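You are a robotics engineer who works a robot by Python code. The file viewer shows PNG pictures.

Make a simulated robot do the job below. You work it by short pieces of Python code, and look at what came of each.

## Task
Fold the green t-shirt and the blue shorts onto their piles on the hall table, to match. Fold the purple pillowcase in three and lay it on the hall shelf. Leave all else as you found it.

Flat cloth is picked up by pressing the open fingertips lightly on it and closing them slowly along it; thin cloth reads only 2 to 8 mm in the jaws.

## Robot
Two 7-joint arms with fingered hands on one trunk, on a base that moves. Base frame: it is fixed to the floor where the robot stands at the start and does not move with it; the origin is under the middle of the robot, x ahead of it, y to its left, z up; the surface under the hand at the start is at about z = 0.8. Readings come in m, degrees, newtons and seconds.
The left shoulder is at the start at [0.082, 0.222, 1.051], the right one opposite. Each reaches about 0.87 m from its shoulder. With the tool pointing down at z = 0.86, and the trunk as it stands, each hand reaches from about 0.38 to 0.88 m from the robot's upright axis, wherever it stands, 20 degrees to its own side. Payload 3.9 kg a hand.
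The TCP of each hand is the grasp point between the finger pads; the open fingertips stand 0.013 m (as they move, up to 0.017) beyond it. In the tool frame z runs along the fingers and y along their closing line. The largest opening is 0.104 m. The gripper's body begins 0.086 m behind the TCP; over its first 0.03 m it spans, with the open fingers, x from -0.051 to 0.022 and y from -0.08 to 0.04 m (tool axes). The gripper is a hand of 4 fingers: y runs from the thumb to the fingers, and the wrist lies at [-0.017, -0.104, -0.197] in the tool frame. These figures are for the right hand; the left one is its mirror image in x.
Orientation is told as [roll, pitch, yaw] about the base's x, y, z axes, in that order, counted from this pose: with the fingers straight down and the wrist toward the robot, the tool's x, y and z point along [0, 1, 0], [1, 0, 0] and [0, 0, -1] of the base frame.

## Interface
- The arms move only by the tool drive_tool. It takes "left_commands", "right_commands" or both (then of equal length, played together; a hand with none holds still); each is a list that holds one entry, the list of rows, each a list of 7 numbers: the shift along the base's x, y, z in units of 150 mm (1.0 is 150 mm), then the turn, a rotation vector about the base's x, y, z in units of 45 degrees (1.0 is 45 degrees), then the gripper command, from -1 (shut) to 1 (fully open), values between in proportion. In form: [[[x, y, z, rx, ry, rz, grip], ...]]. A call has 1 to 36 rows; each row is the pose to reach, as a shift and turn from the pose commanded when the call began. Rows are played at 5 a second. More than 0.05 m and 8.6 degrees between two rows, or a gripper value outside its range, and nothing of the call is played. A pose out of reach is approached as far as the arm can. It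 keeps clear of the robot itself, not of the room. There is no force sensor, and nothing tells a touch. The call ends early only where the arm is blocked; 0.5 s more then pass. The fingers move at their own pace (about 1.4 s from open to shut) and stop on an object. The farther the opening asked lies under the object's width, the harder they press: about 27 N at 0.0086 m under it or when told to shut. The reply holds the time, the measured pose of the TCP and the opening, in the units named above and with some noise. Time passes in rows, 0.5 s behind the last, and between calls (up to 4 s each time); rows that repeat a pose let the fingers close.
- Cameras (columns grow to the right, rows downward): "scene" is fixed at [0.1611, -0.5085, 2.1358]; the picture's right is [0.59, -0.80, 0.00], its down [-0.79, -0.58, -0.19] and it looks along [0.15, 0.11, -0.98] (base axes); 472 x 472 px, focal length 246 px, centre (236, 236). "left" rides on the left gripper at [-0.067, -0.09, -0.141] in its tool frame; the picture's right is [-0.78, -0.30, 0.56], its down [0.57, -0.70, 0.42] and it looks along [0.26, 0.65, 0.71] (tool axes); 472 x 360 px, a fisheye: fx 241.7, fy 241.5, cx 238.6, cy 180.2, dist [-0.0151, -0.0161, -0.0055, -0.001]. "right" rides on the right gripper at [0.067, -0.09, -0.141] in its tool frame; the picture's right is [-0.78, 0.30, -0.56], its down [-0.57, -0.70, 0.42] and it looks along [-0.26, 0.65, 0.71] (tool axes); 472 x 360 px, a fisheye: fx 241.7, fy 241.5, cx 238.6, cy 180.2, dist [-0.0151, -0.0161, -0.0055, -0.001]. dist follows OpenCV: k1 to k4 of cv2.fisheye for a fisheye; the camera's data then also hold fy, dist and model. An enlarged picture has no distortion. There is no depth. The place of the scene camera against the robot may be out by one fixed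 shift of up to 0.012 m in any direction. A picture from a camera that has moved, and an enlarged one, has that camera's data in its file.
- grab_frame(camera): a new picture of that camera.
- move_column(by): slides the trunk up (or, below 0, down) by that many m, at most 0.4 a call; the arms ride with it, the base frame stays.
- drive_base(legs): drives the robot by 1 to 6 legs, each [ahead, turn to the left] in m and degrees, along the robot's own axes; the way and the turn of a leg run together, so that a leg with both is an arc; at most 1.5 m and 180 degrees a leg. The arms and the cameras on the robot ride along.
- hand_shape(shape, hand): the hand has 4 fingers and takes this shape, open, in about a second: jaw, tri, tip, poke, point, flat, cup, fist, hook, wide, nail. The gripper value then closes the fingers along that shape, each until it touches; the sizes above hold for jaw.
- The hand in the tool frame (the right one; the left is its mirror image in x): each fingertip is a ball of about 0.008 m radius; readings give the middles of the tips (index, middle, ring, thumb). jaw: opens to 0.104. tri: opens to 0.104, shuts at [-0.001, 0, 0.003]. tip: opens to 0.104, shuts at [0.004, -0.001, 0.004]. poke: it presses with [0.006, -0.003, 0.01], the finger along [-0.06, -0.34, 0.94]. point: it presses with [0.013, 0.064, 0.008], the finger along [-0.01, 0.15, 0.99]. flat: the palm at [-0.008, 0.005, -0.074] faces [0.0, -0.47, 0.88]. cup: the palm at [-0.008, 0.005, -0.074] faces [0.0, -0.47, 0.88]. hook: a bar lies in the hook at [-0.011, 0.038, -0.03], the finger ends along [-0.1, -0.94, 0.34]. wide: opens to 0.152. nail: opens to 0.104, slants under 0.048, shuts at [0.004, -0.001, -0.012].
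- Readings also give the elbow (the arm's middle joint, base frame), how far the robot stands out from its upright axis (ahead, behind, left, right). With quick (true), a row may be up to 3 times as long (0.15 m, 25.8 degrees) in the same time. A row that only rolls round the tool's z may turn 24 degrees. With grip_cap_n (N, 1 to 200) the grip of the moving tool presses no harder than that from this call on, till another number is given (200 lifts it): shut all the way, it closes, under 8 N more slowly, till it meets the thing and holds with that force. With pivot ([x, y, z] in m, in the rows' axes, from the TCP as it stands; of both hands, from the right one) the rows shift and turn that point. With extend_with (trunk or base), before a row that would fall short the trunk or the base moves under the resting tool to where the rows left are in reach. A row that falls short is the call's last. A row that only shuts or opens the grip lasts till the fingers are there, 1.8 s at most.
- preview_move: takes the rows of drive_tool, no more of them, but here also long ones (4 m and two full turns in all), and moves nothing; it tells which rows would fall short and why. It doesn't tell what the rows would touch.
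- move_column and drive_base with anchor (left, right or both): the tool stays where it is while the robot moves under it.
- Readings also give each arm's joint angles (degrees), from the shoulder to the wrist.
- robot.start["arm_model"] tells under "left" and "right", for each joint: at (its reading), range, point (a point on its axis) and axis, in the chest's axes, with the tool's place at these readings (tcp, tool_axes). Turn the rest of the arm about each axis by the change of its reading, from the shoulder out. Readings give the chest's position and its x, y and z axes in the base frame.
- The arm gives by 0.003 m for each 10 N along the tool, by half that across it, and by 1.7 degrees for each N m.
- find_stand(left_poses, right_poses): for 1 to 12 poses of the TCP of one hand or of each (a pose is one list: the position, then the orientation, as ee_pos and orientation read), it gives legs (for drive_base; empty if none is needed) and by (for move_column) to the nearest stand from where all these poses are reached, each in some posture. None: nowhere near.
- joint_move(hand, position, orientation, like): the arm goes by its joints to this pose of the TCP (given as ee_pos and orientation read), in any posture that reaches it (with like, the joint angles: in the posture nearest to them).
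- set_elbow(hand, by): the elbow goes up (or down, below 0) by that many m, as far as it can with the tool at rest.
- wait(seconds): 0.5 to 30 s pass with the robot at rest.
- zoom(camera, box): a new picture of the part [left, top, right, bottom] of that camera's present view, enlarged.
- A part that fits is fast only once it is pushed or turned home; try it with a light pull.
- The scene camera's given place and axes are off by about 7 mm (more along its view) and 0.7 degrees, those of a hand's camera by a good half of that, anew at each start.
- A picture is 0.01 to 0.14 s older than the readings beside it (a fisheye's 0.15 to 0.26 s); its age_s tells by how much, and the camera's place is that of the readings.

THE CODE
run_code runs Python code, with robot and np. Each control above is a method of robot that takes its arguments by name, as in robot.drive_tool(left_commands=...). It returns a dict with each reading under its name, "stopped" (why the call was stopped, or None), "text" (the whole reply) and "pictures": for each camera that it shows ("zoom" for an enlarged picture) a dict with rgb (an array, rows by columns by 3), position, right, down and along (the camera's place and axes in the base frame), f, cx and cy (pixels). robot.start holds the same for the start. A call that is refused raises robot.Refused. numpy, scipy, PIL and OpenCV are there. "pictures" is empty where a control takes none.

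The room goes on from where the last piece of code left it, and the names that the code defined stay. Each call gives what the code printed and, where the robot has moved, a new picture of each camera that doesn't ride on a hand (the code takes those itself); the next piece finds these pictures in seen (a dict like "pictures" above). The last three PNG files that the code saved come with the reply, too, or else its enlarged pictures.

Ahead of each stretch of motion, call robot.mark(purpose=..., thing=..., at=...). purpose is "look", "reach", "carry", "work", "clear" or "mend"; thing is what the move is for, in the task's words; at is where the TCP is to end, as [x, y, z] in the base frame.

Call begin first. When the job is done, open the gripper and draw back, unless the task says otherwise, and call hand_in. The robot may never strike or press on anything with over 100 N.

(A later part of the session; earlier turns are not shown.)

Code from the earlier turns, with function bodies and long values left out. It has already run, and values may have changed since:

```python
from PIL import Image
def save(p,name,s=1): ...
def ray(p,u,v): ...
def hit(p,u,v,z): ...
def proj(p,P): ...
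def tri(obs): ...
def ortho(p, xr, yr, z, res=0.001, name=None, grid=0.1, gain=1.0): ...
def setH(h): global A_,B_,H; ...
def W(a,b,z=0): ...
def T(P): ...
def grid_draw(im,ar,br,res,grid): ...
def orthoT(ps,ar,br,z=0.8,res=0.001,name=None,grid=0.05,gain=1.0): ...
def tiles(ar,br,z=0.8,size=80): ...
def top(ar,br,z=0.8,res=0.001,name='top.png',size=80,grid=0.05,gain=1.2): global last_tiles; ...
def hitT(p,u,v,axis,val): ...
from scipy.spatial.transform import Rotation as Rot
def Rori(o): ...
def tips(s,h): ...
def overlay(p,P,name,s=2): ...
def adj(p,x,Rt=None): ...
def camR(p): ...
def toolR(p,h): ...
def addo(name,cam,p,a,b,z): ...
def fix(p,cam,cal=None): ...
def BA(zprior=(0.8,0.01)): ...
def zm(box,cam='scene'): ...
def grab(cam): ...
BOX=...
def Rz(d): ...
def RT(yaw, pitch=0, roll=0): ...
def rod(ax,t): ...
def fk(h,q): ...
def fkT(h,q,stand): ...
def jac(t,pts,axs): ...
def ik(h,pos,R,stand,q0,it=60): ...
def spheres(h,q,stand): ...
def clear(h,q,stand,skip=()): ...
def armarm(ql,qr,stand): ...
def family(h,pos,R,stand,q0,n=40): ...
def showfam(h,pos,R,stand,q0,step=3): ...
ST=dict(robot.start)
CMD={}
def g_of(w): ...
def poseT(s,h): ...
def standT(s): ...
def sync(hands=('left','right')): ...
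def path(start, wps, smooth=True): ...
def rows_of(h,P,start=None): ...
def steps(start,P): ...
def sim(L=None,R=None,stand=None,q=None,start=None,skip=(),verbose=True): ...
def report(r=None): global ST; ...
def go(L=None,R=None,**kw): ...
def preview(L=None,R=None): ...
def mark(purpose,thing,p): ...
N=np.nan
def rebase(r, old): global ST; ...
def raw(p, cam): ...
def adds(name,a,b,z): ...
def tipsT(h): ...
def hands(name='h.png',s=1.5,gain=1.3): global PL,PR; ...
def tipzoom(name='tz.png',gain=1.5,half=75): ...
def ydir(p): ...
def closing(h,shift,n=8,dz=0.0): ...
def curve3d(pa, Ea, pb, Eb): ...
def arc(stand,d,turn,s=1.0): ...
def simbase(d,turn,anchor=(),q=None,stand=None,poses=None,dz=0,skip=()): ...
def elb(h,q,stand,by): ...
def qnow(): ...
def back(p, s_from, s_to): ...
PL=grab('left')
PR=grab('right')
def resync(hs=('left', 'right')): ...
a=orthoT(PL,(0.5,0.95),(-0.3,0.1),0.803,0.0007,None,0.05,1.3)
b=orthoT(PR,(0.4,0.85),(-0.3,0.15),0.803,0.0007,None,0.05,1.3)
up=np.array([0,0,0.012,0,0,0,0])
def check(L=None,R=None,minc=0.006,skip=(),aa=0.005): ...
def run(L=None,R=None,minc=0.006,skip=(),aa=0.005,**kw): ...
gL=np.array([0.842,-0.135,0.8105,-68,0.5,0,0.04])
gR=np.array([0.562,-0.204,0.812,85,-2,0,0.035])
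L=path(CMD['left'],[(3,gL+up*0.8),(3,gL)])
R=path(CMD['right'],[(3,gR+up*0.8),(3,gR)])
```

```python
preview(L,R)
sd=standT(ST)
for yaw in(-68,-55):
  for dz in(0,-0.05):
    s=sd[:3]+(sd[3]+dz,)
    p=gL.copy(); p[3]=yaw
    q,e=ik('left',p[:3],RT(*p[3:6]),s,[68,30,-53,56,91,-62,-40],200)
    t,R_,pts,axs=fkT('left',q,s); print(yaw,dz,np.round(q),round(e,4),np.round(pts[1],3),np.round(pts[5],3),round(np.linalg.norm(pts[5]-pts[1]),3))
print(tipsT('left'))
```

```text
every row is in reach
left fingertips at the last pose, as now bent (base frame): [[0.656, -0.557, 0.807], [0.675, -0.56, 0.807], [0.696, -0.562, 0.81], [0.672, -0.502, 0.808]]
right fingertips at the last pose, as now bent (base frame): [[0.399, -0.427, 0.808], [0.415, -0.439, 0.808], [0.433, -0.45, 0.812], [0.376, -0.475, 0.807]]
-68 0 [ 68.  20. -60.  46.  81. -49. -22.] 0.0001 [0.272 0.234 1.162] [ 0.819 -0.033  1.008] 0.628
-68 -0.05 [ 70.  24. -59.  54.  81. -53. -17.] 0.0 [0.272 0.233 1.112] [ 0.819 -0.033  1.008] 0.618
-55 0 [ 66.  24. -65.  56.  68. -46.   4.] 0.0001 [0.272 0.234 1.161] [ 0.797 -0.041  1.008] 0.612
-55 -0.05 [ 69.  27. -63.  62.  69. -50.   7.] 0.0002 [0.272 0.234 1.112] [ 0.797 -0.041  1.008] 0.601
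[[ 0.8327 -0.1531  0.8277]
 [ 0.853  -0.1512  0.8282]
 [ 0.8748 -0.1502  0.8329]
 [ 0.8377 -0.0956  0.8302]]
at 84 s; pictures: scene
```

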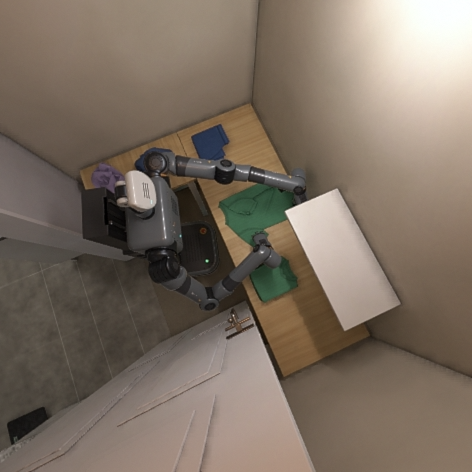

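```python
gL=np.array([0.841,-0.135,0.8105,-66,0.5,0,0.04])
L=path(CMD['left'],[(4,[0.838,-0.130,0.823,-66,0.5,0,0.04]),(3,gL)]); R=path(CMD['right'],[(4,gR+up*0.8),(3,gR)])
sim(L,R); go(L,R)
for h in CMD: print(tipsT(h))
tipzoom()
```

```text
left n 7 step (0.006, 6.6) err 0.0162 clear (0.01, 'hand-fwall', 3) marg (3, 'j4', 0) q [  84    1 -120    5  161  -48  -46] elb [0.51 0.08 1.09]
  right n 7 step (0.004, 0.7) err 0.0000 clear (0.042, 'upper-handle', 0) marg (21, 'j6', 1) q [ 21  34 -20 108  77 -93 -58] elb [ 0.23 -0.36  0.93]
  arm-arm (0.163, 'cam-fing', 6)
t 85.6 stand [  0.127   0.047 -15.416   1.153]
  left [ 0.8401 -0.1347  0.8133] [-66.2   0.6   0.1] dev [-0.9  0.3  2.8] w 0.0404 q [ 67  19 -58  47  76 -50 -18] elb [0.54 0.18 1.06] (0.021, 'hand-fwall')
  right [ 0.5627 -0.203   0.8144] [84.6 -1.6 -0.3] dev [0.7 1.  2.4] w 0.0362 q [ 21  34 -20 108  76 -92 -58] elb [ 0.23 -0.36  0.93] (0.046, 'upper-handle')
[[ 0.8425 -0.164   0.8084]
 [ 0.8611 -0.1555  0.8087]
 [ 0.8813 -0.1474  0.8134]
 [ 0.8284 -0.108   0.8108]]
[[ 0.556  -0.1767  0.8112]
 [ 0.5752 -0.1792  0.8102]
 [ 0.5965 -0.1806  0.8155]
 [ 0.5599 -0.2291  0.8108]]
at 86 s; pictures: scene, tz.png
```

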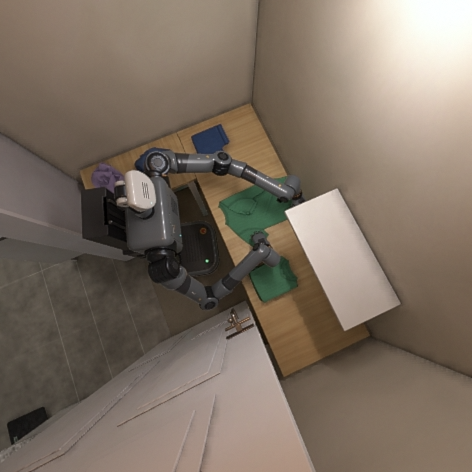

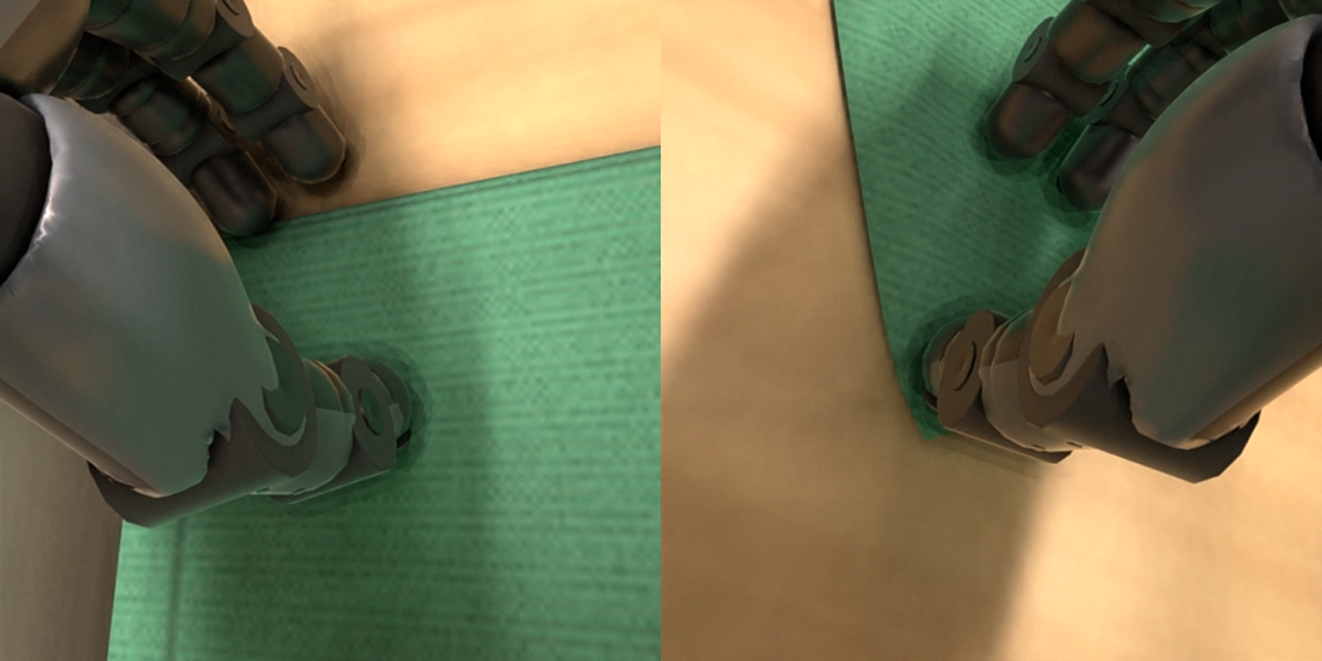

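```python
go(closing('left',-0.018,9,-0.0005),closing('right',0.015,9),grip_cap_n=14)
for h in CMD: print(tipsT(h))
tipzoom()
```

```text
t 88.3 stand [  0.127   0.047 -15.425   1.152]
  left [ 0.8325 -0.121   0.8121] [-66.2   0.6   0.2] dev [-1.2 -2.4  2.1] w 0.0083 q [ 64  24 -58  56  74 -50 -15] elb [0.54 0.21 1.05] (0.03, 'hand-fwall')
  right [ 0.5644 -0.1883  0.8128] [84.6 -2.2 -0.2] dev [1.  0.8 0.8] w 0.0076 q [ 21  33 -21 108  76 -91 -56] elb [ 0.23 -0.36  0.93] (0.048, 'upper-handle')
[[ 0.8299 -0.1339  0.8092]
 [ 0.8473 -0.1264  0.8094]
 [ 0.8629 -0.115   0.8115]
 [ 0.8293 -0.1165  0.8127]]
[[ 0.5572 -0.1773  0.8097]
 [ 0.576  -0.1799  0.8107]
 [ 0.5945 -0.1843  0.8125]
 [ 0.564  -0.1932  0.8125]]
at 88 s; pictures: scene, tz.png
```

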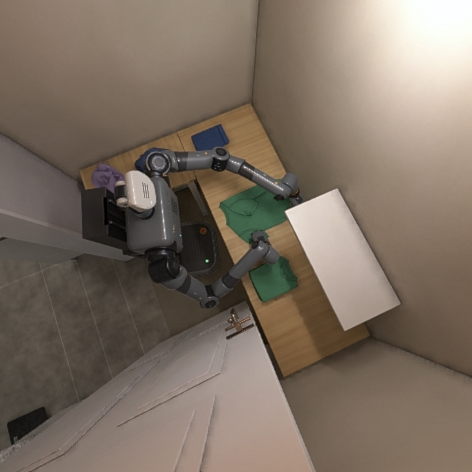

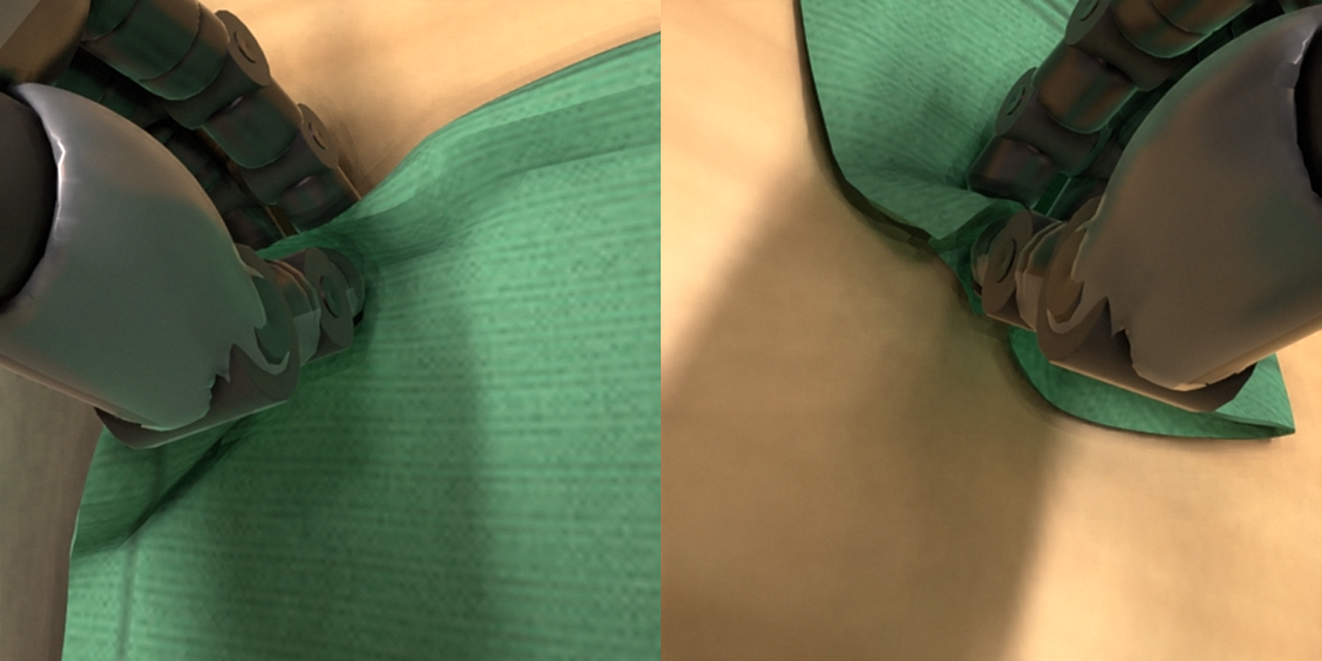

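```python
mark('work','green t-shirt',[0.562,0.035,0.84])
L=path(CMD['left'],[(4,[0.833,-0.104,0.840,-72,-4,0,0]),(4,[0.833,-0.072,0.853,-78,-12,0,0]),(3,[0.833,-0.046,0.845,-83,-21,0,0]),(4,[0.833,-0.030,0.829,-87,-28,0,0])])
R=path(CMD['right'],[(4,[0.563,-0.152,0.877,86,0,0,0]),(4,[0.563,-0.072,0.912,88,5,0,0]),(3,[0.563,-0.005,0.888,88,14,0,0]),(4,[0.563,0.033,0.842,88,22,0,0])])
run(L,R)
hands('h.png',1.5)
im=top((0.38,0.95),(-0.3,0.4),0.806,0.001,'top.png')
```

```text
left n 15 step (0.011, 3.7) err 0.0001 clear (0.027, 'hand-fwall', 13) marg (48, 'j2', 0) q [ 49  34 -31  56 110 -60 -73] elb [0.52 0.29 1.02]
  right n 15 step (0.026, 3.4) err 0.0002 clear (0.033, 'upper-handle', 3) marg (16, 'j6', 6) q [ 48  12 -55 103  56 -97 -22] elb [ 0.36 -0.25  0.97]
  arm-arm (0.113, 'fore-hand', 14)
t 91.8 stand [  0.129   0.047 -15.416   1.153]
  left [ 0.8323 -0.0313  0.8298] [-86.9 -27.9  -0.2] dev [-0.7 -1.3  0.8] w 0.0083 q [ 49  33 -31  56 110 -60 -73] elb [0.52 0.28 1.02] (0.025, 'hand-fwall')
  right [0.5644 0.0323 0.8415] [87.5 22.  -0.3] dev [ 1.4 -0.7 -0.5] w 0.0043 q [ 49  14 -57 103  57 -94 -21] elb [ 0.37 -0.26  0.97] (0.123, 'upper-table')
at 95 s; pictures: scene, h.png, top.png
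```

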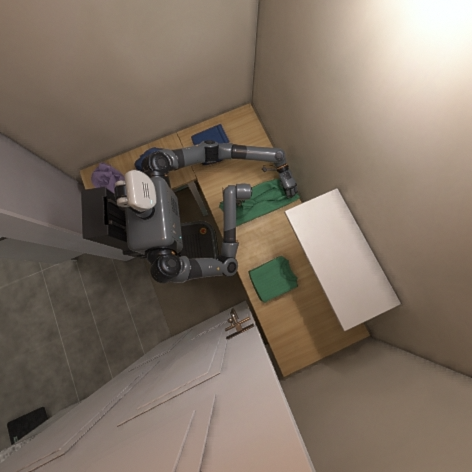

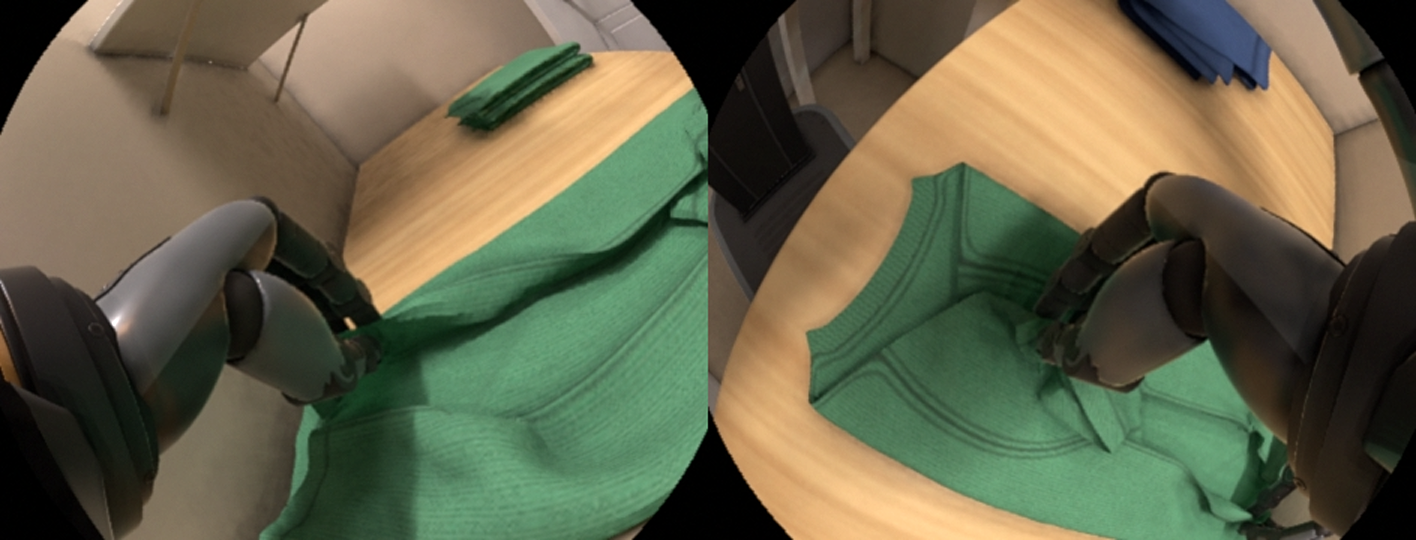

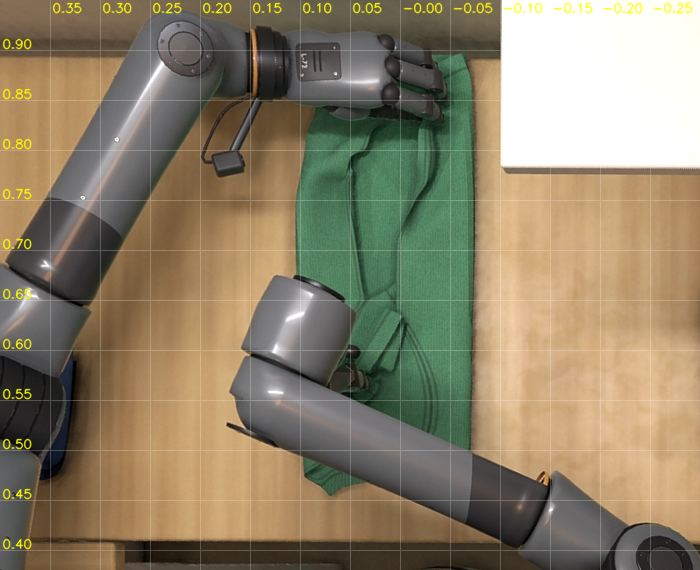

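```python
mark('clear','green t-shirt',[0.833,0.02,0.84])
L=path(CMD['left'],[(5,[0.833,-0.012,0.831,-87,-12,0,0.04]),(5,[0.833,0.022,0.836,-87,0,0,0.04])])
R=path(CMD['right'],[(5,[0.563,0.055,0.843,88,8,0,0.045]),(5,[0.563,0.085,0.86,88,0,0,0.05])])
run(L,R)
hands('h.png',1.5)
im=top((0.38,0.95),(-0.3,0.4),0.806,0.001,'top.png')
```

```text
left n 10 step (0.009, 4.2) err 0.0002 clear (0.023, 'wrist-fwall', 7) marg (49, 'j6', 8) q [ 57  41 -47  65  93 -66 -50] elb [0.54 0.3  1.06]
  right n 10 step (0.009, 3.7) err 0.0002 clear (0.106, 'upper-table', 8) marg (21, 'j6', 0) q [ 41  13 -50 107  62 -82 -26] elb [ 0.34 -0.26  0.95]
  arm-arm (0.11, 'fore-hand', 9)
t 98.0 stand [  0.129   0.047 -15.416   1.152]
  left [0.8331 0.0198 0.8367] [-86.8   0.2   0. ] dev [ 0.1 -2.2  0.7] w 0.0383 q [ 57  41 -47  65  94 -66 -50] elb [0.54 0.3  1.06] (0.022, 'wrist-fwall')
  right [0.5635 0.0849 0.8588] [87.7  0.2  0.1] dev [ 0.5 -0.1 -1.2] w 0.0491 q [ 41  13 -50 106  61 -82 -26] elb [ 0.34 -0.26  0.94] (0.105, 'upper-table')
at 98 s; pictures: scene, h.png, top.png
```

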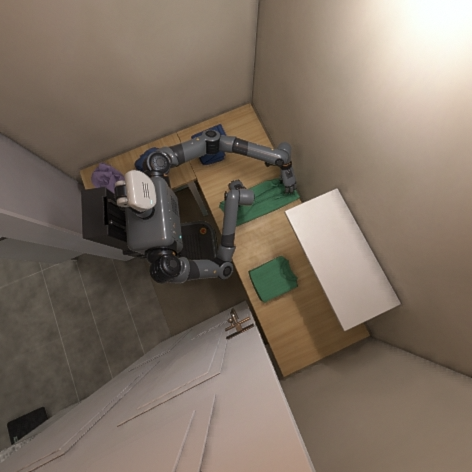

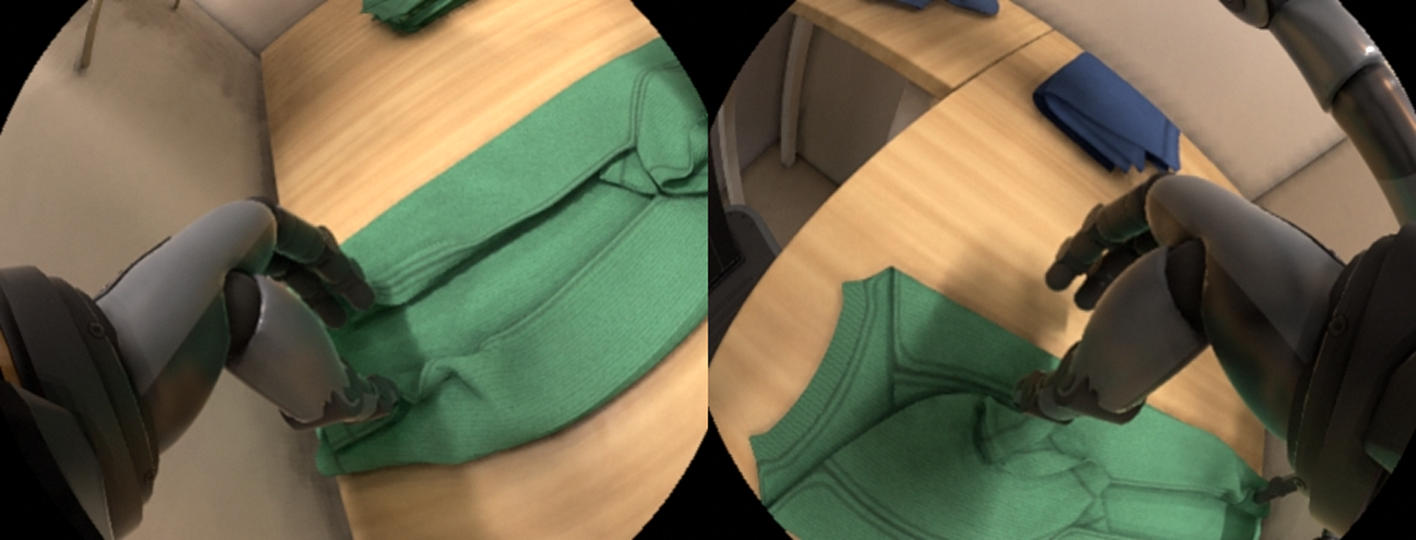

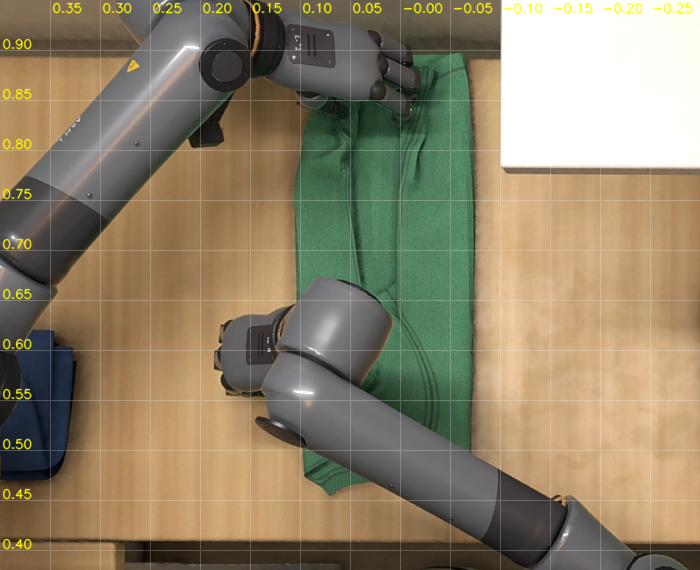

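```python
BOX['bolt']=[0.27,0.382,-0.51,-0.468,1.225,1.28]; BOX['knob']=[0.295,0.325,-0.51,-0.444,1.23,1.275]
BOX['bracket']=[0.76,0.92,-0.225,-0.195,1.04,1.14]
def trial(dz,d,turn,verbose=True):
    sd=standT(ST); q=qnow()
    q,s1=simbase(0,0,(),q,dz=dz)
    c={h:CMD[h]+np.array([0,0,dz,0,0,0,0]) for h in CMD}
    print('approach')
    L=path(c['left'],[(14,[0.48,0.08,0.83,-35,0,0,0.045]),(3,[N,N,0.812,N,N,N,N])]); R=path(c['right'],[(6,[0.53,-0.06,0.9,60,0,0,0.045]),(8,[0.48,-0.05,0.83,35,0,0,0.045]),(3,[N,N,0.812,N,N,N,N])])
    q=sim(L,R,s1,q,c); c={'left':L[-1],'right':R[-1]}
    print('fold')
    f=lambda b,y:[(7,[0.49,b,0.97,y,0,0,0]),(5,[0.62,b,0.96,y,10,0,0]),(5,[0.73,b,0.85,y,22,0,0]),(5,[0.78,b,0.86,y,0,0,0])]
    L=path(c['left'],f(0.075,-30)); R=path(c['right'],f(-0.045,30))
    q=sim(L,R,s1,q,c); c={'left':L[-1],'right':R[-1]}
    print('regrip, lift')
    L=path(c['left'],[(8,[0.75,0.07,0.812,-45,0,0,0]),(10,[0.56,0.07,1.05,-45,0,0,0])]); R=path(c['right'],[(8,[0.75,-0.04,0.812,-5,0,0,0]),(10,[0.56,-0.04,1.05,-5,0,0,0])])
    q=sim(L,R,s1,q,c); c={'left':L[-1],'right':R[-1]}
    q,s2=simbase(d,turn,(),q,s1); c={h:back(c[h],s2,s1) for h in c}
    print('place')
    L=path(c['left'],[(8,[0.47,-0.35,1.04,-45,10,0,0]),(5,[0.56,-0.35,0.97,-45,0,0,0]),(5,[0.64,-0.35,0.86,-45,-5,0,0])]); R=path(c['right'],[(8,[0.47,-0.46,1.04,-5,10,0,0]),(5,[0.56,-0.46,0.97,-5,0,0,0]),(5,[0.64,-0.46,0.86,-5,-5,0,0])])
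    q=sim(L,R,s2,q,c)
trial(0.12,0,-15)
```

```text
base -> [  0.129   0.047 -15.416   1.272] err 0.0000 {'left': (0.022, 'wrist-fwall', np.float64(0.07)), 'right': (0.113, 'upper-table', np.float64(0.07)), 'aa': (0.109, 'fore-hand')}
    left [ 57  41 -47  65  94 -66 -50] elb [0.54 0.3  1.18] tcp [0.834 0.021 0.953]
    right [ 41  13 -50 106  61 -82 -26] elb [ 0.34 -0.26  1.07] tcp [0.565 0.086 0.975]
approach
  left n 17 step (0.04, 5.5) err 0.0003 clear (0.029, 'wrist-fwall', 0) marg (8, 'j4', 11) q [-12  54 -56 130 -14 -52  57] elb [0.27 0.47 1.08]
  right n 17 step (0.04, 6.2) err 0.0003 clear (0.062, 'upper-handle', 3) marg (18, 'j4', 8) q [ -5  27 -52 121   9 -59   6] elb [ 0.1  -0.29  1.  ]
  arm-arm (0.041, 'fing-fing', 11)
fold
  left n 22 step (0.039, 6.5) err 0.0358 clear (0.092, 'hand-fwall', 20) marg (3, 'j2', 3) q [ 18  -9   8  89   0 -70 -18] elb [0.35 0.16 1.01]
  right n 22 step (0.039, 6.5) err 0.0003 clear (0.047, 'wrist-shelf', 13) marg (5, 'j4', 6) q [ 44   2 -39  60  31 -55  -2] elb [ 0.36 -0.21  1.07]
  arm-arm (-0.024, 'wrist-wrist', 16)
regrip, lift
  left n 18 step (0.044, 2.8) err 0.0108 clear (0.093, 'hand-fwall', 0) marg (3, 'j2', 16) q [   2  -20  -15  141   -9 -112  -24] elb [0.26 0.13 1.  ]
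  right n 18 step (0.044, 6.4) err 0.0002 clear (0.055, 'wrist-shelf', 0) marg (7, 'j6', 17) q [  17   -4  -46  124  -15 -108   34] elb [ 0.25 -0.17  1.  ]
  arm-arm (0.005, 'cam-cam', 17)
 base -> [  0.129   0.047 -30.416   1.272] err 0.0000 {'left': (0.119, 'fing-shelf', np.float64(1.0)), 'right': (0.099, 'fing-shelf', np.float64(0.33)), 'aa': (0.005, 'cam-cam')}
    left [   2  -20  -15  141   -9 -112  -24] elb [0.28 0.09 1.  ] tcp [ 0.557 -0.049  1.046]
    right [  17   -4  -46  124  -15 -108   34] elb [ 0.19 -0.19  1.  ] tcp [ 0.523 -0.149  1.05 ]
place
  left n 18 step (0.058, 3.3) err 0.0034 clear (0.09, 'cam-knob', 7) marg (3, 'j2', 0) q [ 34  -4 -39  65  -6 -57  39] elb [0.42 0.06 1.04]
  right n 18 step (0.058, 3.3) err 0.0003 clear (-0.027, 'wrist-bolt', 7) marg (5, 'j6', 4) q [ 29   7  -4  72  22 -59 -17] elb [ 0.22 -0.29  1.03]
  arm-arm (-0.018, 'cam-fore', 7)
at 98 s; pictures: none, as the robot has not moved
```

```python
def ori(yaw,tb=0,ta=0):
    # yaw, then tilt about b (+: wrist away from the robot), then about a (-: wrist to the left)
    R=Rot.from_euler('zyx',[yaw,tb,ta],degrees=True).as_matrix()
    e=Rot.from_matrix(R).as_euler('xyz',degrees=True); return [e[2],e[1],e[0]]
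def trial(dz,d,turn,eL=0,eR=0):
    print('=======',dz,d,turn)
    sd=standT(ST); q=qnow()
    if eL: q['left']=elb('left',q['left'],sd,eL)
    if eR: q['right']=elb('right',q['right'],sd,eR)
    s0=sd[:3]+(sd[3]+dz,); c={h:CMD[h]+np.array([0,0,dz,0,0,0,0]) for h in CMD}
    q,s1=simbase(d,turn,(),q,s0); c={h:back(c[h],s1,s0) for h in c}
    print('approach')
    L=path(c['left'],[(6,[0.68,0.2,0.89,-55,0,0,0.045]),(8,[0.48,0.08,0.83,-35,0,0,0.045]),(3,[N,N,0.812,N,N,N,N])]); R=path(c['right'],[(7,[0.5,-0.04,0.88,65,0,0,0.045]),(7,[0.48,-0.05,0.83,35,0,0,0.045]),(3,[N,N,0.812,N,N,N,N])])
    q=sim(L,R,s1,q,c); c={'left':L[-1],'right':R[-1]}
    print('fold')
    f=lambda b,y:[(7,[0.50,b,0.96,*ori(y),0]),(5,[0.62,b,0.95,*ori(y,10),0]),(5,[0.73,b,0.85,*ori(y,22),0]),(5,[0.78,b,0.86,*ori(y),0])]
    L=path(c['left'],f(0.075,-35)); R=path(c['right'],f(-0.045,35))
    q=sim(L,R,s1,q,c); c={'left':L[-1],'right':R[-1]}
    return q,c,s1
trial(0.0,-0.07,12); trial(0.06,-0.06,12); q3,c3,s3=trial(0.1,-0.05,14)
```

```text
======= 0.0 -0.07 12
 base -> [ 0.06   0.058 -3.416  1.152] err 0.0000 {'left': (0.028, 'hand-fwall', np.float64(0.07)), 'right': (0.106, 'upper-table', np.float64(0.07)), 'aa': (0.109, 'fore-hand')}
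    left [ 57  41 -47  65  94 -66 -50] elb [0.41 0.39 1.06] tcp [0.755 0.18  0.833]
    right [ 41  13 -50 106  61 -82 -26] elb [ 0.33 -0.2   0.95] tcp [0.478 0.187 0.855]
approach
  left n 17 step (0.041, 4.4) err 0.0002 clear (0.055, 'upper-lwall', 8) marg (5, 'j4', 12) q [ 26  55 -63 136  17 -67  53] elb [0.28 0.48 0.99]
  right n 17 step (0.048, 6.6) err 0.0002 clear (0.066, 'upper-handle', 5) marg (6, 'j4', 10) q [  1  36 -36 135  22 -75  15] elb [ 0.14 -0.32  0.9 ]
  arm-arm (0.043, 'fing-fing', 13)
fold
  left n 22 step (0.037, 6.5) err 0.0002 clear (-0.017, 'upper-heaps', 4) marg (3, 'j4', 2) q [ 48  16 -27  71  34 -69   3] elb [0.39 0.29 0.98]
  right n 22 step (0.037, 6.5) err 0.0003 clear (0.011, 'wrist-shelf', 13) marg (3, 'j4', 3) q [ 50  12 -20  66  36 -70 -10] elb [ 0.37 -0.19  0.99]
  arm-arm (0.033, 'fing-fing', 6)
======= 0.06 -0.06 12
 base -> [ 0.07   0.057 -3.416  1.212] err 0.0000 {'left': (0.027, 'hand-fwall', np.float64(0.07)), 'right': (0.126, 'upper-handle', np.float64(0.07)), 'aa': (0.109, 'fore-hand')}
    left [ 57  41 -47  65  94 -66 -50] elb [0.42 0.39 1.12] tcp [0.765 0.179 0.893]
    right [ 41  13 -50 106  61 -82 -26] elb [ 0.34 -0.2   1.01] tcp [0.488 0.185 0.915]
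approach
  left n 17 step (0.041, 4.4) err 0.0003 clear (0.06, 'upper-lwall', 8) marg (11, 'j4', 12) q [ 16  50 -63 129   8 -62  49] elb [0.25 0.47 1.01]
  right n 17 step (0.048, 6.6) err 0.0002 clear (0.071, 'upper-handle', 4) marg (11, 'j4', 10) q [ -5  33 -38 129  16 -66  11] elb [ 0.11 -0.31  0.95]
  arm-arm (0.043, 'fing-fing', 13)
fold
  left n 22 step (0.037, 6.5) err 0.0002 clear (0.063, 'upper-heaps', 5) marg (3, 'j4', 4) q [ 46  21 -38  71  39 -59   8] elb [0.39 0.31 1.04]
  right n 22 step (0.037, 6.5) err 0.0002 clear (0.011, 'wrist-shelf', 13) marg (3, 'j4', 5) q [ 47  16 -31  65  42 -61  -6] elb [ 0.37 -0.22  1.04]
  arm-arm (0.033, 'fing-fing', 6)
======= 0.1 -0.05 14
 base -> [ 0.079  0.054 -1.416  1.252] err 0.0000 {'left': (0.027, 'hand-fwall', np.float64(0.07)), 'right': (0.127, 'upper-handle', np.float64(0.07)), 'aa': (0.109, 'fore-hand')}
    left [ 57  41 -47  65  94 -66 -50] elb [0.42 0.4  1.16] tcp [0.77  0.2   0.933]
    right [ 41  13 -50 106  61 -82 -26] elb [ 0.36 -0.19  1.05] tcp [0.493 0.198 0.955]
approach
  left n 17 step (0.041, 4.0) err 0.0003 clear (0.071, 'upper-lwall', 8) marg (17, 'j4', 11) q [ 11  44 -63 123   4 -58  44] elb [0.23 0.45 1.03]
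  right n 17 step (0.052, 7.0) err 0.0002 clear (0.066, 'upper-handle', 4) marg (14, 'j4', 8) q [-11  31 -38 125  12 -60   8] elb [ 0.1  -0.3   0.99]
  arm-arm (0.043, 'fing-fing', 13)
fold
  left n 22 step (0.037, 6.5) err 0.0002 clear (0.09, 'hand-fwall', 19) marg (5, 'j4', 5) q [ 50  24 -52  67  45 -49  13] elb [0.4  0.33 1.09]
  right n 22 step (0.037, 6.5) err 0.0002 clear (0.011, 'wrist-shelf', 13) marg (3, 'j4', 5) q [ 41  17 -30  66  39 -58  -7] elb [ 0.37 -0.22  1.06]
  arm-arm (0.033, 'fing-fing', 6)
at 98 s; pictures: none, as the robot has not moved
```

```python
dz,d,turn=0.08,-0.08,12
sd=standT(ST); q=qnow()
s0=sd[:3]+(sd[3]+dz,); c={h:CMD[h]+np.array([0,0,dz,0,0,0,0]) for h in CMD}
s1=arc(s0,d,turn)
fL=np.array([0.485,0.085,0.865,-40,0,0,0.045]); fR=np.array([0.485,-0.05,0.865,28,0,0,0.045])
pL,pR=back(fL,s0,s1),back(fR,s0,s1); print(np.round(pL,3),np.round(pR,3))
L=path(c['left'],[(5,[0.76,0.04,0.90,-78,0,0,0.045]),(9,pL)]); R=path(c['right'],[(10,pR+np.array([0,0,0,8,0,0,0])),(4,pR)])
q=sim(L,R,s0,q,c); LA,RA=L,R
q,s1=simbase(d,turn,(),q,s0); c={'left':fL,'right':fR}
f=lambda b,y:[(3,[0.48,b,0.812,*ori(y),0]),(7,[0.515,b,0.96,*ori(y),0]),(5,[0.63,b,0.93,*ori(y,8),0]),(5,[0.77,b,0.85,*ori(y,15),0]),(5,[0.80,b,0.86,*ori(y),0])]
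L=path(c['left'],f(0.075,-40)); R=path(c['right'],f(-0.045,28))
q=sim(L,R,s1,q,c)
```

```text
[ 5.59e-01 -1.90e-02  8.65e-01 -5.20e+01  0.00e+00  0.00e+00  4.50e-02] [ 0.531 -0.151  0.865 16.     0.     0.     0.045]
  left n 14 step (0.032, 3.9) err 0.0002 clear (0.029, 'wrist-fwall', 0) marg (13, 'j4', 12) q [ 20  51 -58 131  19 -62  41] elb [0.42 0.41 1.05]
  right n 14 step (0.037, 8.9) err 0.0003 clear (0.066, 'upper-handle', 4) marg (14, 'j4', 8) q [  0  31 -37 130  14 -72  19] elb [ 0.12 -0.32  0.97]
  arm-arm (0.049, 'fing-fing', 13)
 base -> [ 0.05   0.06  -3.416  1.232] err 0.0000 {'left': (0.092, 'upper-lwall', np.float64(1.0)), 'right': (0.126, 'upper-door', np.float64(0.07)), 'aa': (0.049, 'fing-fing')}
    left [ 20  51 -58 131  19 -62  41] elb [0.26 0.48 1.05] tcp [0.485 0.085 0.865]
    right [  0  31 -37 130  14 -72  19] elb [ 0.12 -0.3   0.97] tcp [ 0.485 -0.05   0.865]
  left n 25 step (0.039, 4.4) err 0.0003 clear (0.067, 'hand-fwall', 21) marg (8, 'j4', 8) q [ 62  23 -60  51  66 -44  -1] elb [0.42 0.3  1.12]
  right n 25 step (0.039, 4.4) err 0.0014 clear (0.025, 'wrist-shelf', 16) marg (10, 'j4', 7) q [ 68  26 -75  51  73 -37  11] elb [ 0.39 -0.22  1.15]
  arm-arm (0.034, 'fing-fing', 2)
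at 98 s; pictures: none, as the robot has not moved
```

```python
mark('reach','green t-shirt',fL)
old=standT(ST); r=robot.move_column(by=dz); rebase(r,old)
L=path(CMD['left'],[(5,[0.76,0.04,0.90,-78,0,0,0.045]),(10,pL)]); R=path(CMD['right'],[(12,pR+np.array([0,0,0,4,0,0,0])),(3,pR)])
run(L,R)
im=top((0.38,0.95),(-0.55,0.2),0.81,0.001,'top.png')
old=standT(ST); r=robot.drive_base(legs=[[d,turn]]); rebase(r,old)
hands('h.png',1.5)
a=orthoT(PL,(0.38,0.7),(-0.15,0.2),0.807,0.0005,None,0.05,1.3)
b=orthoT(PR,(0.38,0.7),(-0.15,0.2),0.807,0.0005,None,0.05,1.3)
Image.fromarray(np.hstack([a,b])).save('lr.png')
```

```text
t 99.6 stand [  0.128   0.046 -15.416   1.233]
  left [0.8331 0.0212 0.9149] [-86.8   0.2   0. ] dev [ 0.9 -0.2 -1.8] w 0.0383 q [ 58  41 -48  65  94 -65 -50] elb [0.54 0.3  1.14] (0.024, 'wrist-fwall')
  right [0.5644 0.0853 0.9382] [87.7  0.2  0.2] dev [ 2.2  0.9 -2.5] w 0.0493 q [ 41  12 -50 106  61 -82 -26] elb [ 0.34 -0.26  1.03] (0.122, 'upper-handle')
  left n 15 step (0.028, 3.5) err 0.0003 clear (0.03, 'wrist-fwall', 0) marg (13, 'j4', 14) q [ 21  52 -59 131  20 -62  41] elb [0.42 0.41 1.05]
  right n 15 step (0.031, 8.0) err 0.0001 clear (0.07, 'upper-handle', 4) marg (14, 'j4', 9) q [  0  31 -37 130  14 -72  19] elb [ 0.12 -0.32  0.97]
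  arm-arm (0.049, 'fing-fing', 14)
t 102.9 stand [  0.128   0.047 -15.416   1.232]
  left [ 0.5617 -0.0194  0.8664] [-51.8   0.2   0.1] dev [ 2.2 -0.3  1.4] w 0.0438 q [ 20  50 -58 130  19 -62  40] elb [0.41 0.41 1.05] (0.141, 'upper-heaps')
  right [ 0.5333 -0.1492  0.8632] [15.5  0.   0.1] dev [ 1.9  2.  -1.8] w 0.0454 q [  0  30 -38 129  13 -72  19] elb [ 0.12 -0.32  0.97] (0.129, 'upper-door')
t 104.7 stand [ 0.049  0.06  -3.37   1.232]
  left [0.4871 0.0853 0.8645] [-39.9   0.1   0.1] dev [ 1.9 -0.8  0. ] w 0.0439 q [ 20  50 -58 130  19 -62  40] elb [0.25 0.47 1.05] (0.094, 'upper-lwall')
  right [ 0.4871 -0.0481  0.8641] [27.6  0.2  0.1] dev [ 1.8  0.9 -0.4] w 0.0454 q [  0  30 -38 129  13 -72  19] elb [ 0.12 -0.3   0.97] (0.15, 'upper-door')
at 105 s; pictures: scene, top.png, h.png, lr.png
```

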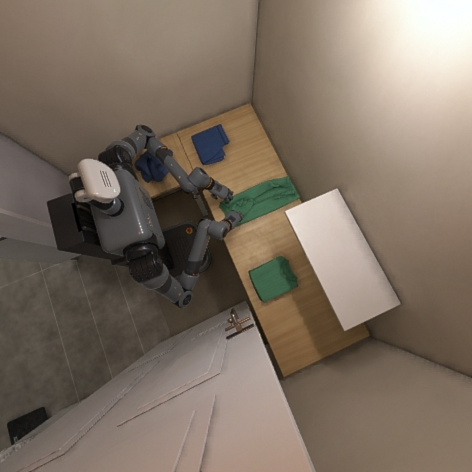

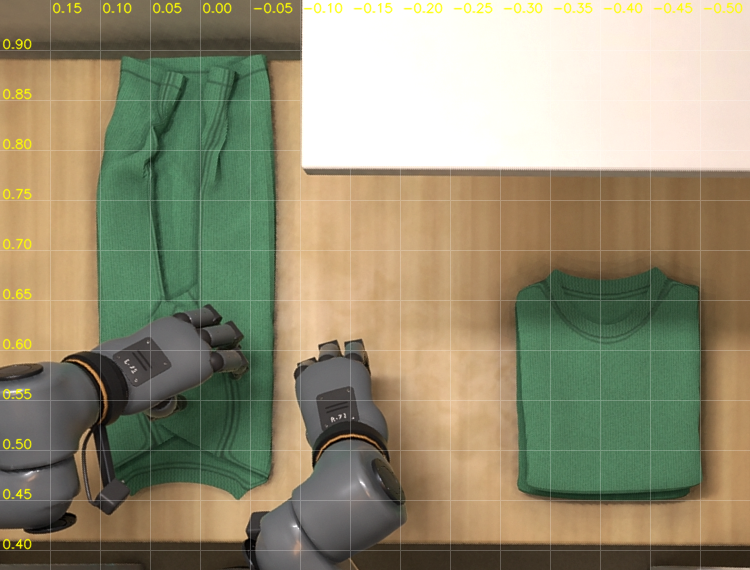

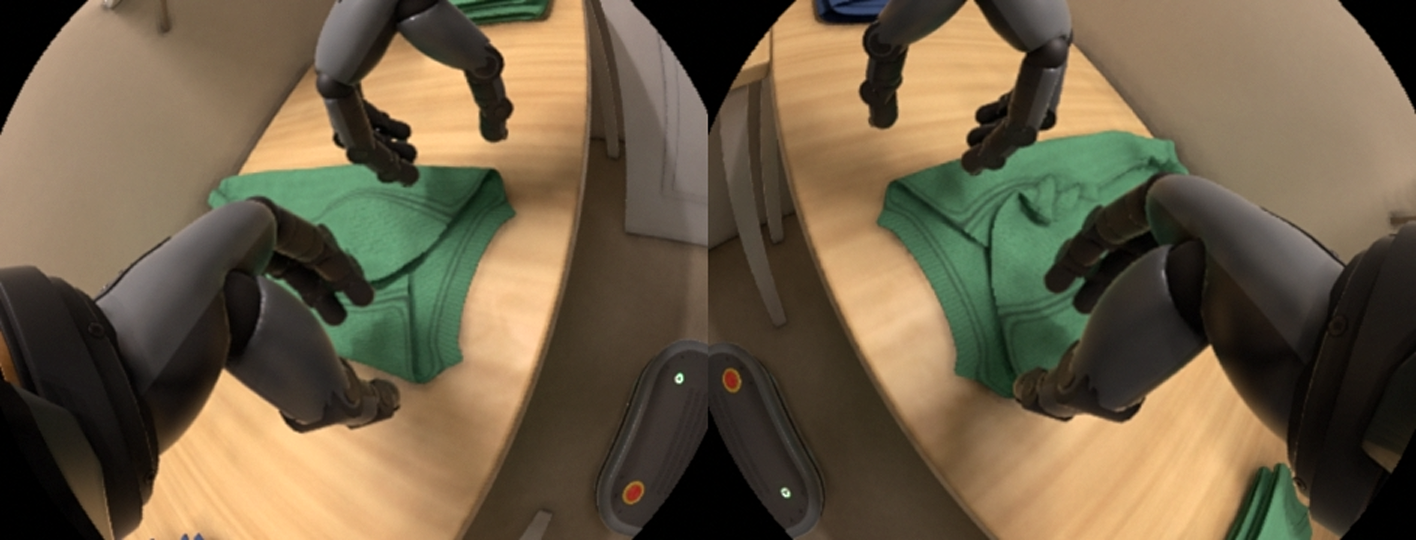

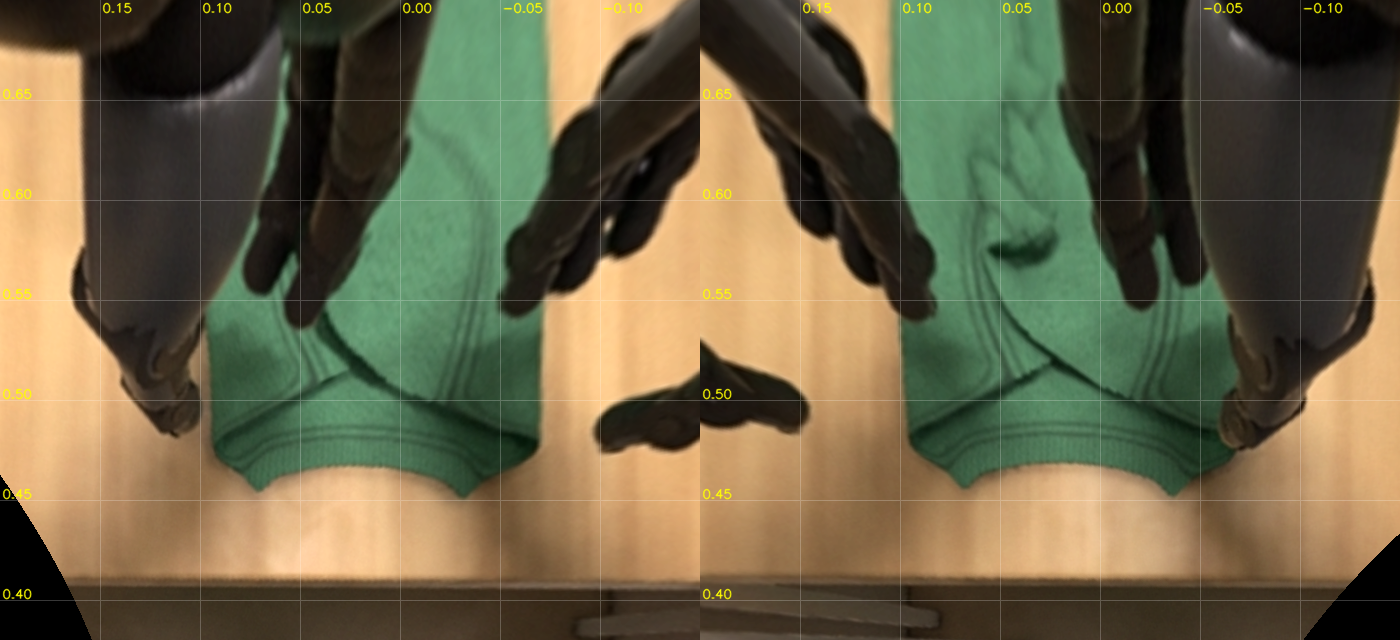

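```python
resync()
gL=np.array([0.490,0.078,0.8125,-40,-7,0,0.045]); gR=np.array([0.488,-0.052,0.8125,28,-7,0,0.045])
mark('reach','green t-shirt',gL)
L=path(CMD['left'],[(3,gL+up),(3,gL)]); R=path(CMD['right'],[(3,gR+up),(3,gR)])
def closeP(c,shift,n=9,dz=0.0,hold=2):
    c=np.array(c); e=c.copy(); e[:3]+=shift*ydir(c); e[2]+=dz; e[6]=0
    return np.vstack([path(c,[(n,e)],smooth=False)]+[e]*hold)
L=np.vstack([L,gL,closeP(gL,0.017,9,0.0015)]); R=np.vstack([R,gR,closeP(gR,0.017,9,0.0015)])
run(L,R)
for h in CMD: print(tipsT(h))
tipzoom(half=90)
```

```text
left n 18 step (0.018, 3.4) err 0.0001 clear (0.094, 'upper-lwall', 0) marg (15, 'j4', 0) q [ 15  45 -60 120   7 -49  41] elb [0.23 0.46 1.02]
  right n 18 step (0.018, 3.4) err 0.0001 clear (0.124, 'cam-table', 14) marg (15, 'j4', 0) q [ -5  29 -38 121   8 -55  16] elb [ 0.1  -0.29  0.97]
  arm-arm (0.032, 'fing-fing', 15)
t 108.7 stand [ 0.048  0.061 -3.329  1.233]
  left [0.5029 0.0677 0.8173] [-39.9  -6.9   0.3] dev [-0.1  0.6  3.3] w 0.0088 q [ 15  45 -60 120   7 -49  40] elb [0.23 0.45 1.02] (0.1, 'fore-heaps')
  right [ 0.5019 -0.044   0.8169] [27.5 -6.7  0.1] dev [-1.1  0.   2.9] w 0.0101 q [ -5  29 -38 121   8 -55  17] elb [ 0.1  -0.29  0.97] (0.125, 'cam-table')
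[[0.506  0.0547 0.8161]
 [0.5185 0.068  0.816 ]
 [0.5285 0.0855 0.8188]
 [0.4994 0.0695 0.8168]]
[[ 0.5077 -0.0315  0.8155]
 [ 0.5173 -0.0478  0.8154]
 [ 0.5227 -0.0671  0.817 ]
 [ 0.4975 -0.0458  0.817 ]]
at 109 s; pictures: scene, tz.png
```

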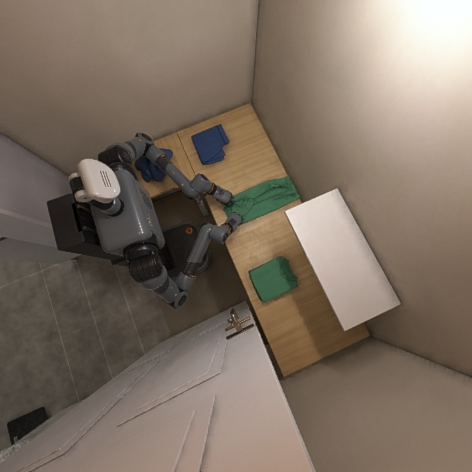

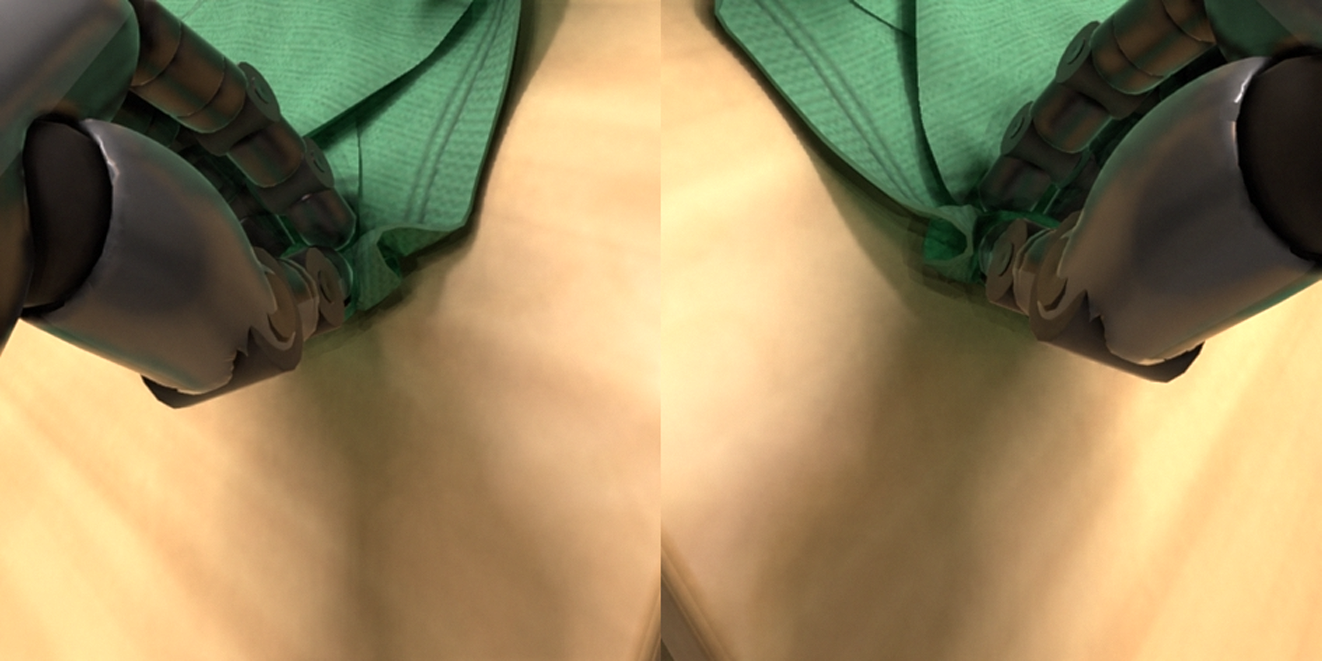

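```python
mark('work','green t-shirt',[0.78,0.067,0.85])
L=path(CMD['left'],[(4,[0.497,0.068,0.885,*ori(-40,-4),0]),(5,[0.525,0.069,0.975,*ori(-40),0])]); R=path(CMD['right'],[(4,[0.497,-0.044,0.885,*ori(28,-4),0]),(5,[0.525,-0.045,0.975,*ori(28),0])])
run(L,R)
hands('h.png',1.5)
im=top((0.38,0.95),(-0.3,0.3),0.806,0.001,'top.png')
```

```text
left n 9 step (0.025, 1.6) err 0.0002 clear (0.105, 'fore-heaps', 0) marg (11, 'j4', 5) q [ 33  48 -47 133  37 -76  38] elb [0.31 0.45 1.07]
  right n 9 step (0.025, 1.3) err 0.0001 clear (0.119, 'upper-handle', 8) marg (11, 'j4', 5) q [ 16  27 -30 132  25 -91  20] elb [ 0.21 -0.29  0.98]
  arm-arm (0.026, 'fing-fing', 3)
t 111.0 stand [ 0.048  0.061 -3.329  1.233]
  left [0.5246 0.07   0.9773] [-40.    0.    0.5] dev [-0.4  1.   2.3] w 0.0063 q [ 33  48 -48 133  36 -76  38] elb [0.31 0.45 1.07] (0.115, 'upper-lwall')
  right [ 0.5227 -0.0452  0.9796] [27.8  0.2  0.2] dev [-2.3 -0.2  4.6] w 0.0078 q [ 15  27 -30 132  24 -91  20] elb [ 0.2  -0.29  0.98] (0.122, 'upper-handle')
at 111 s; pictures: scene, h.png, top.png
```

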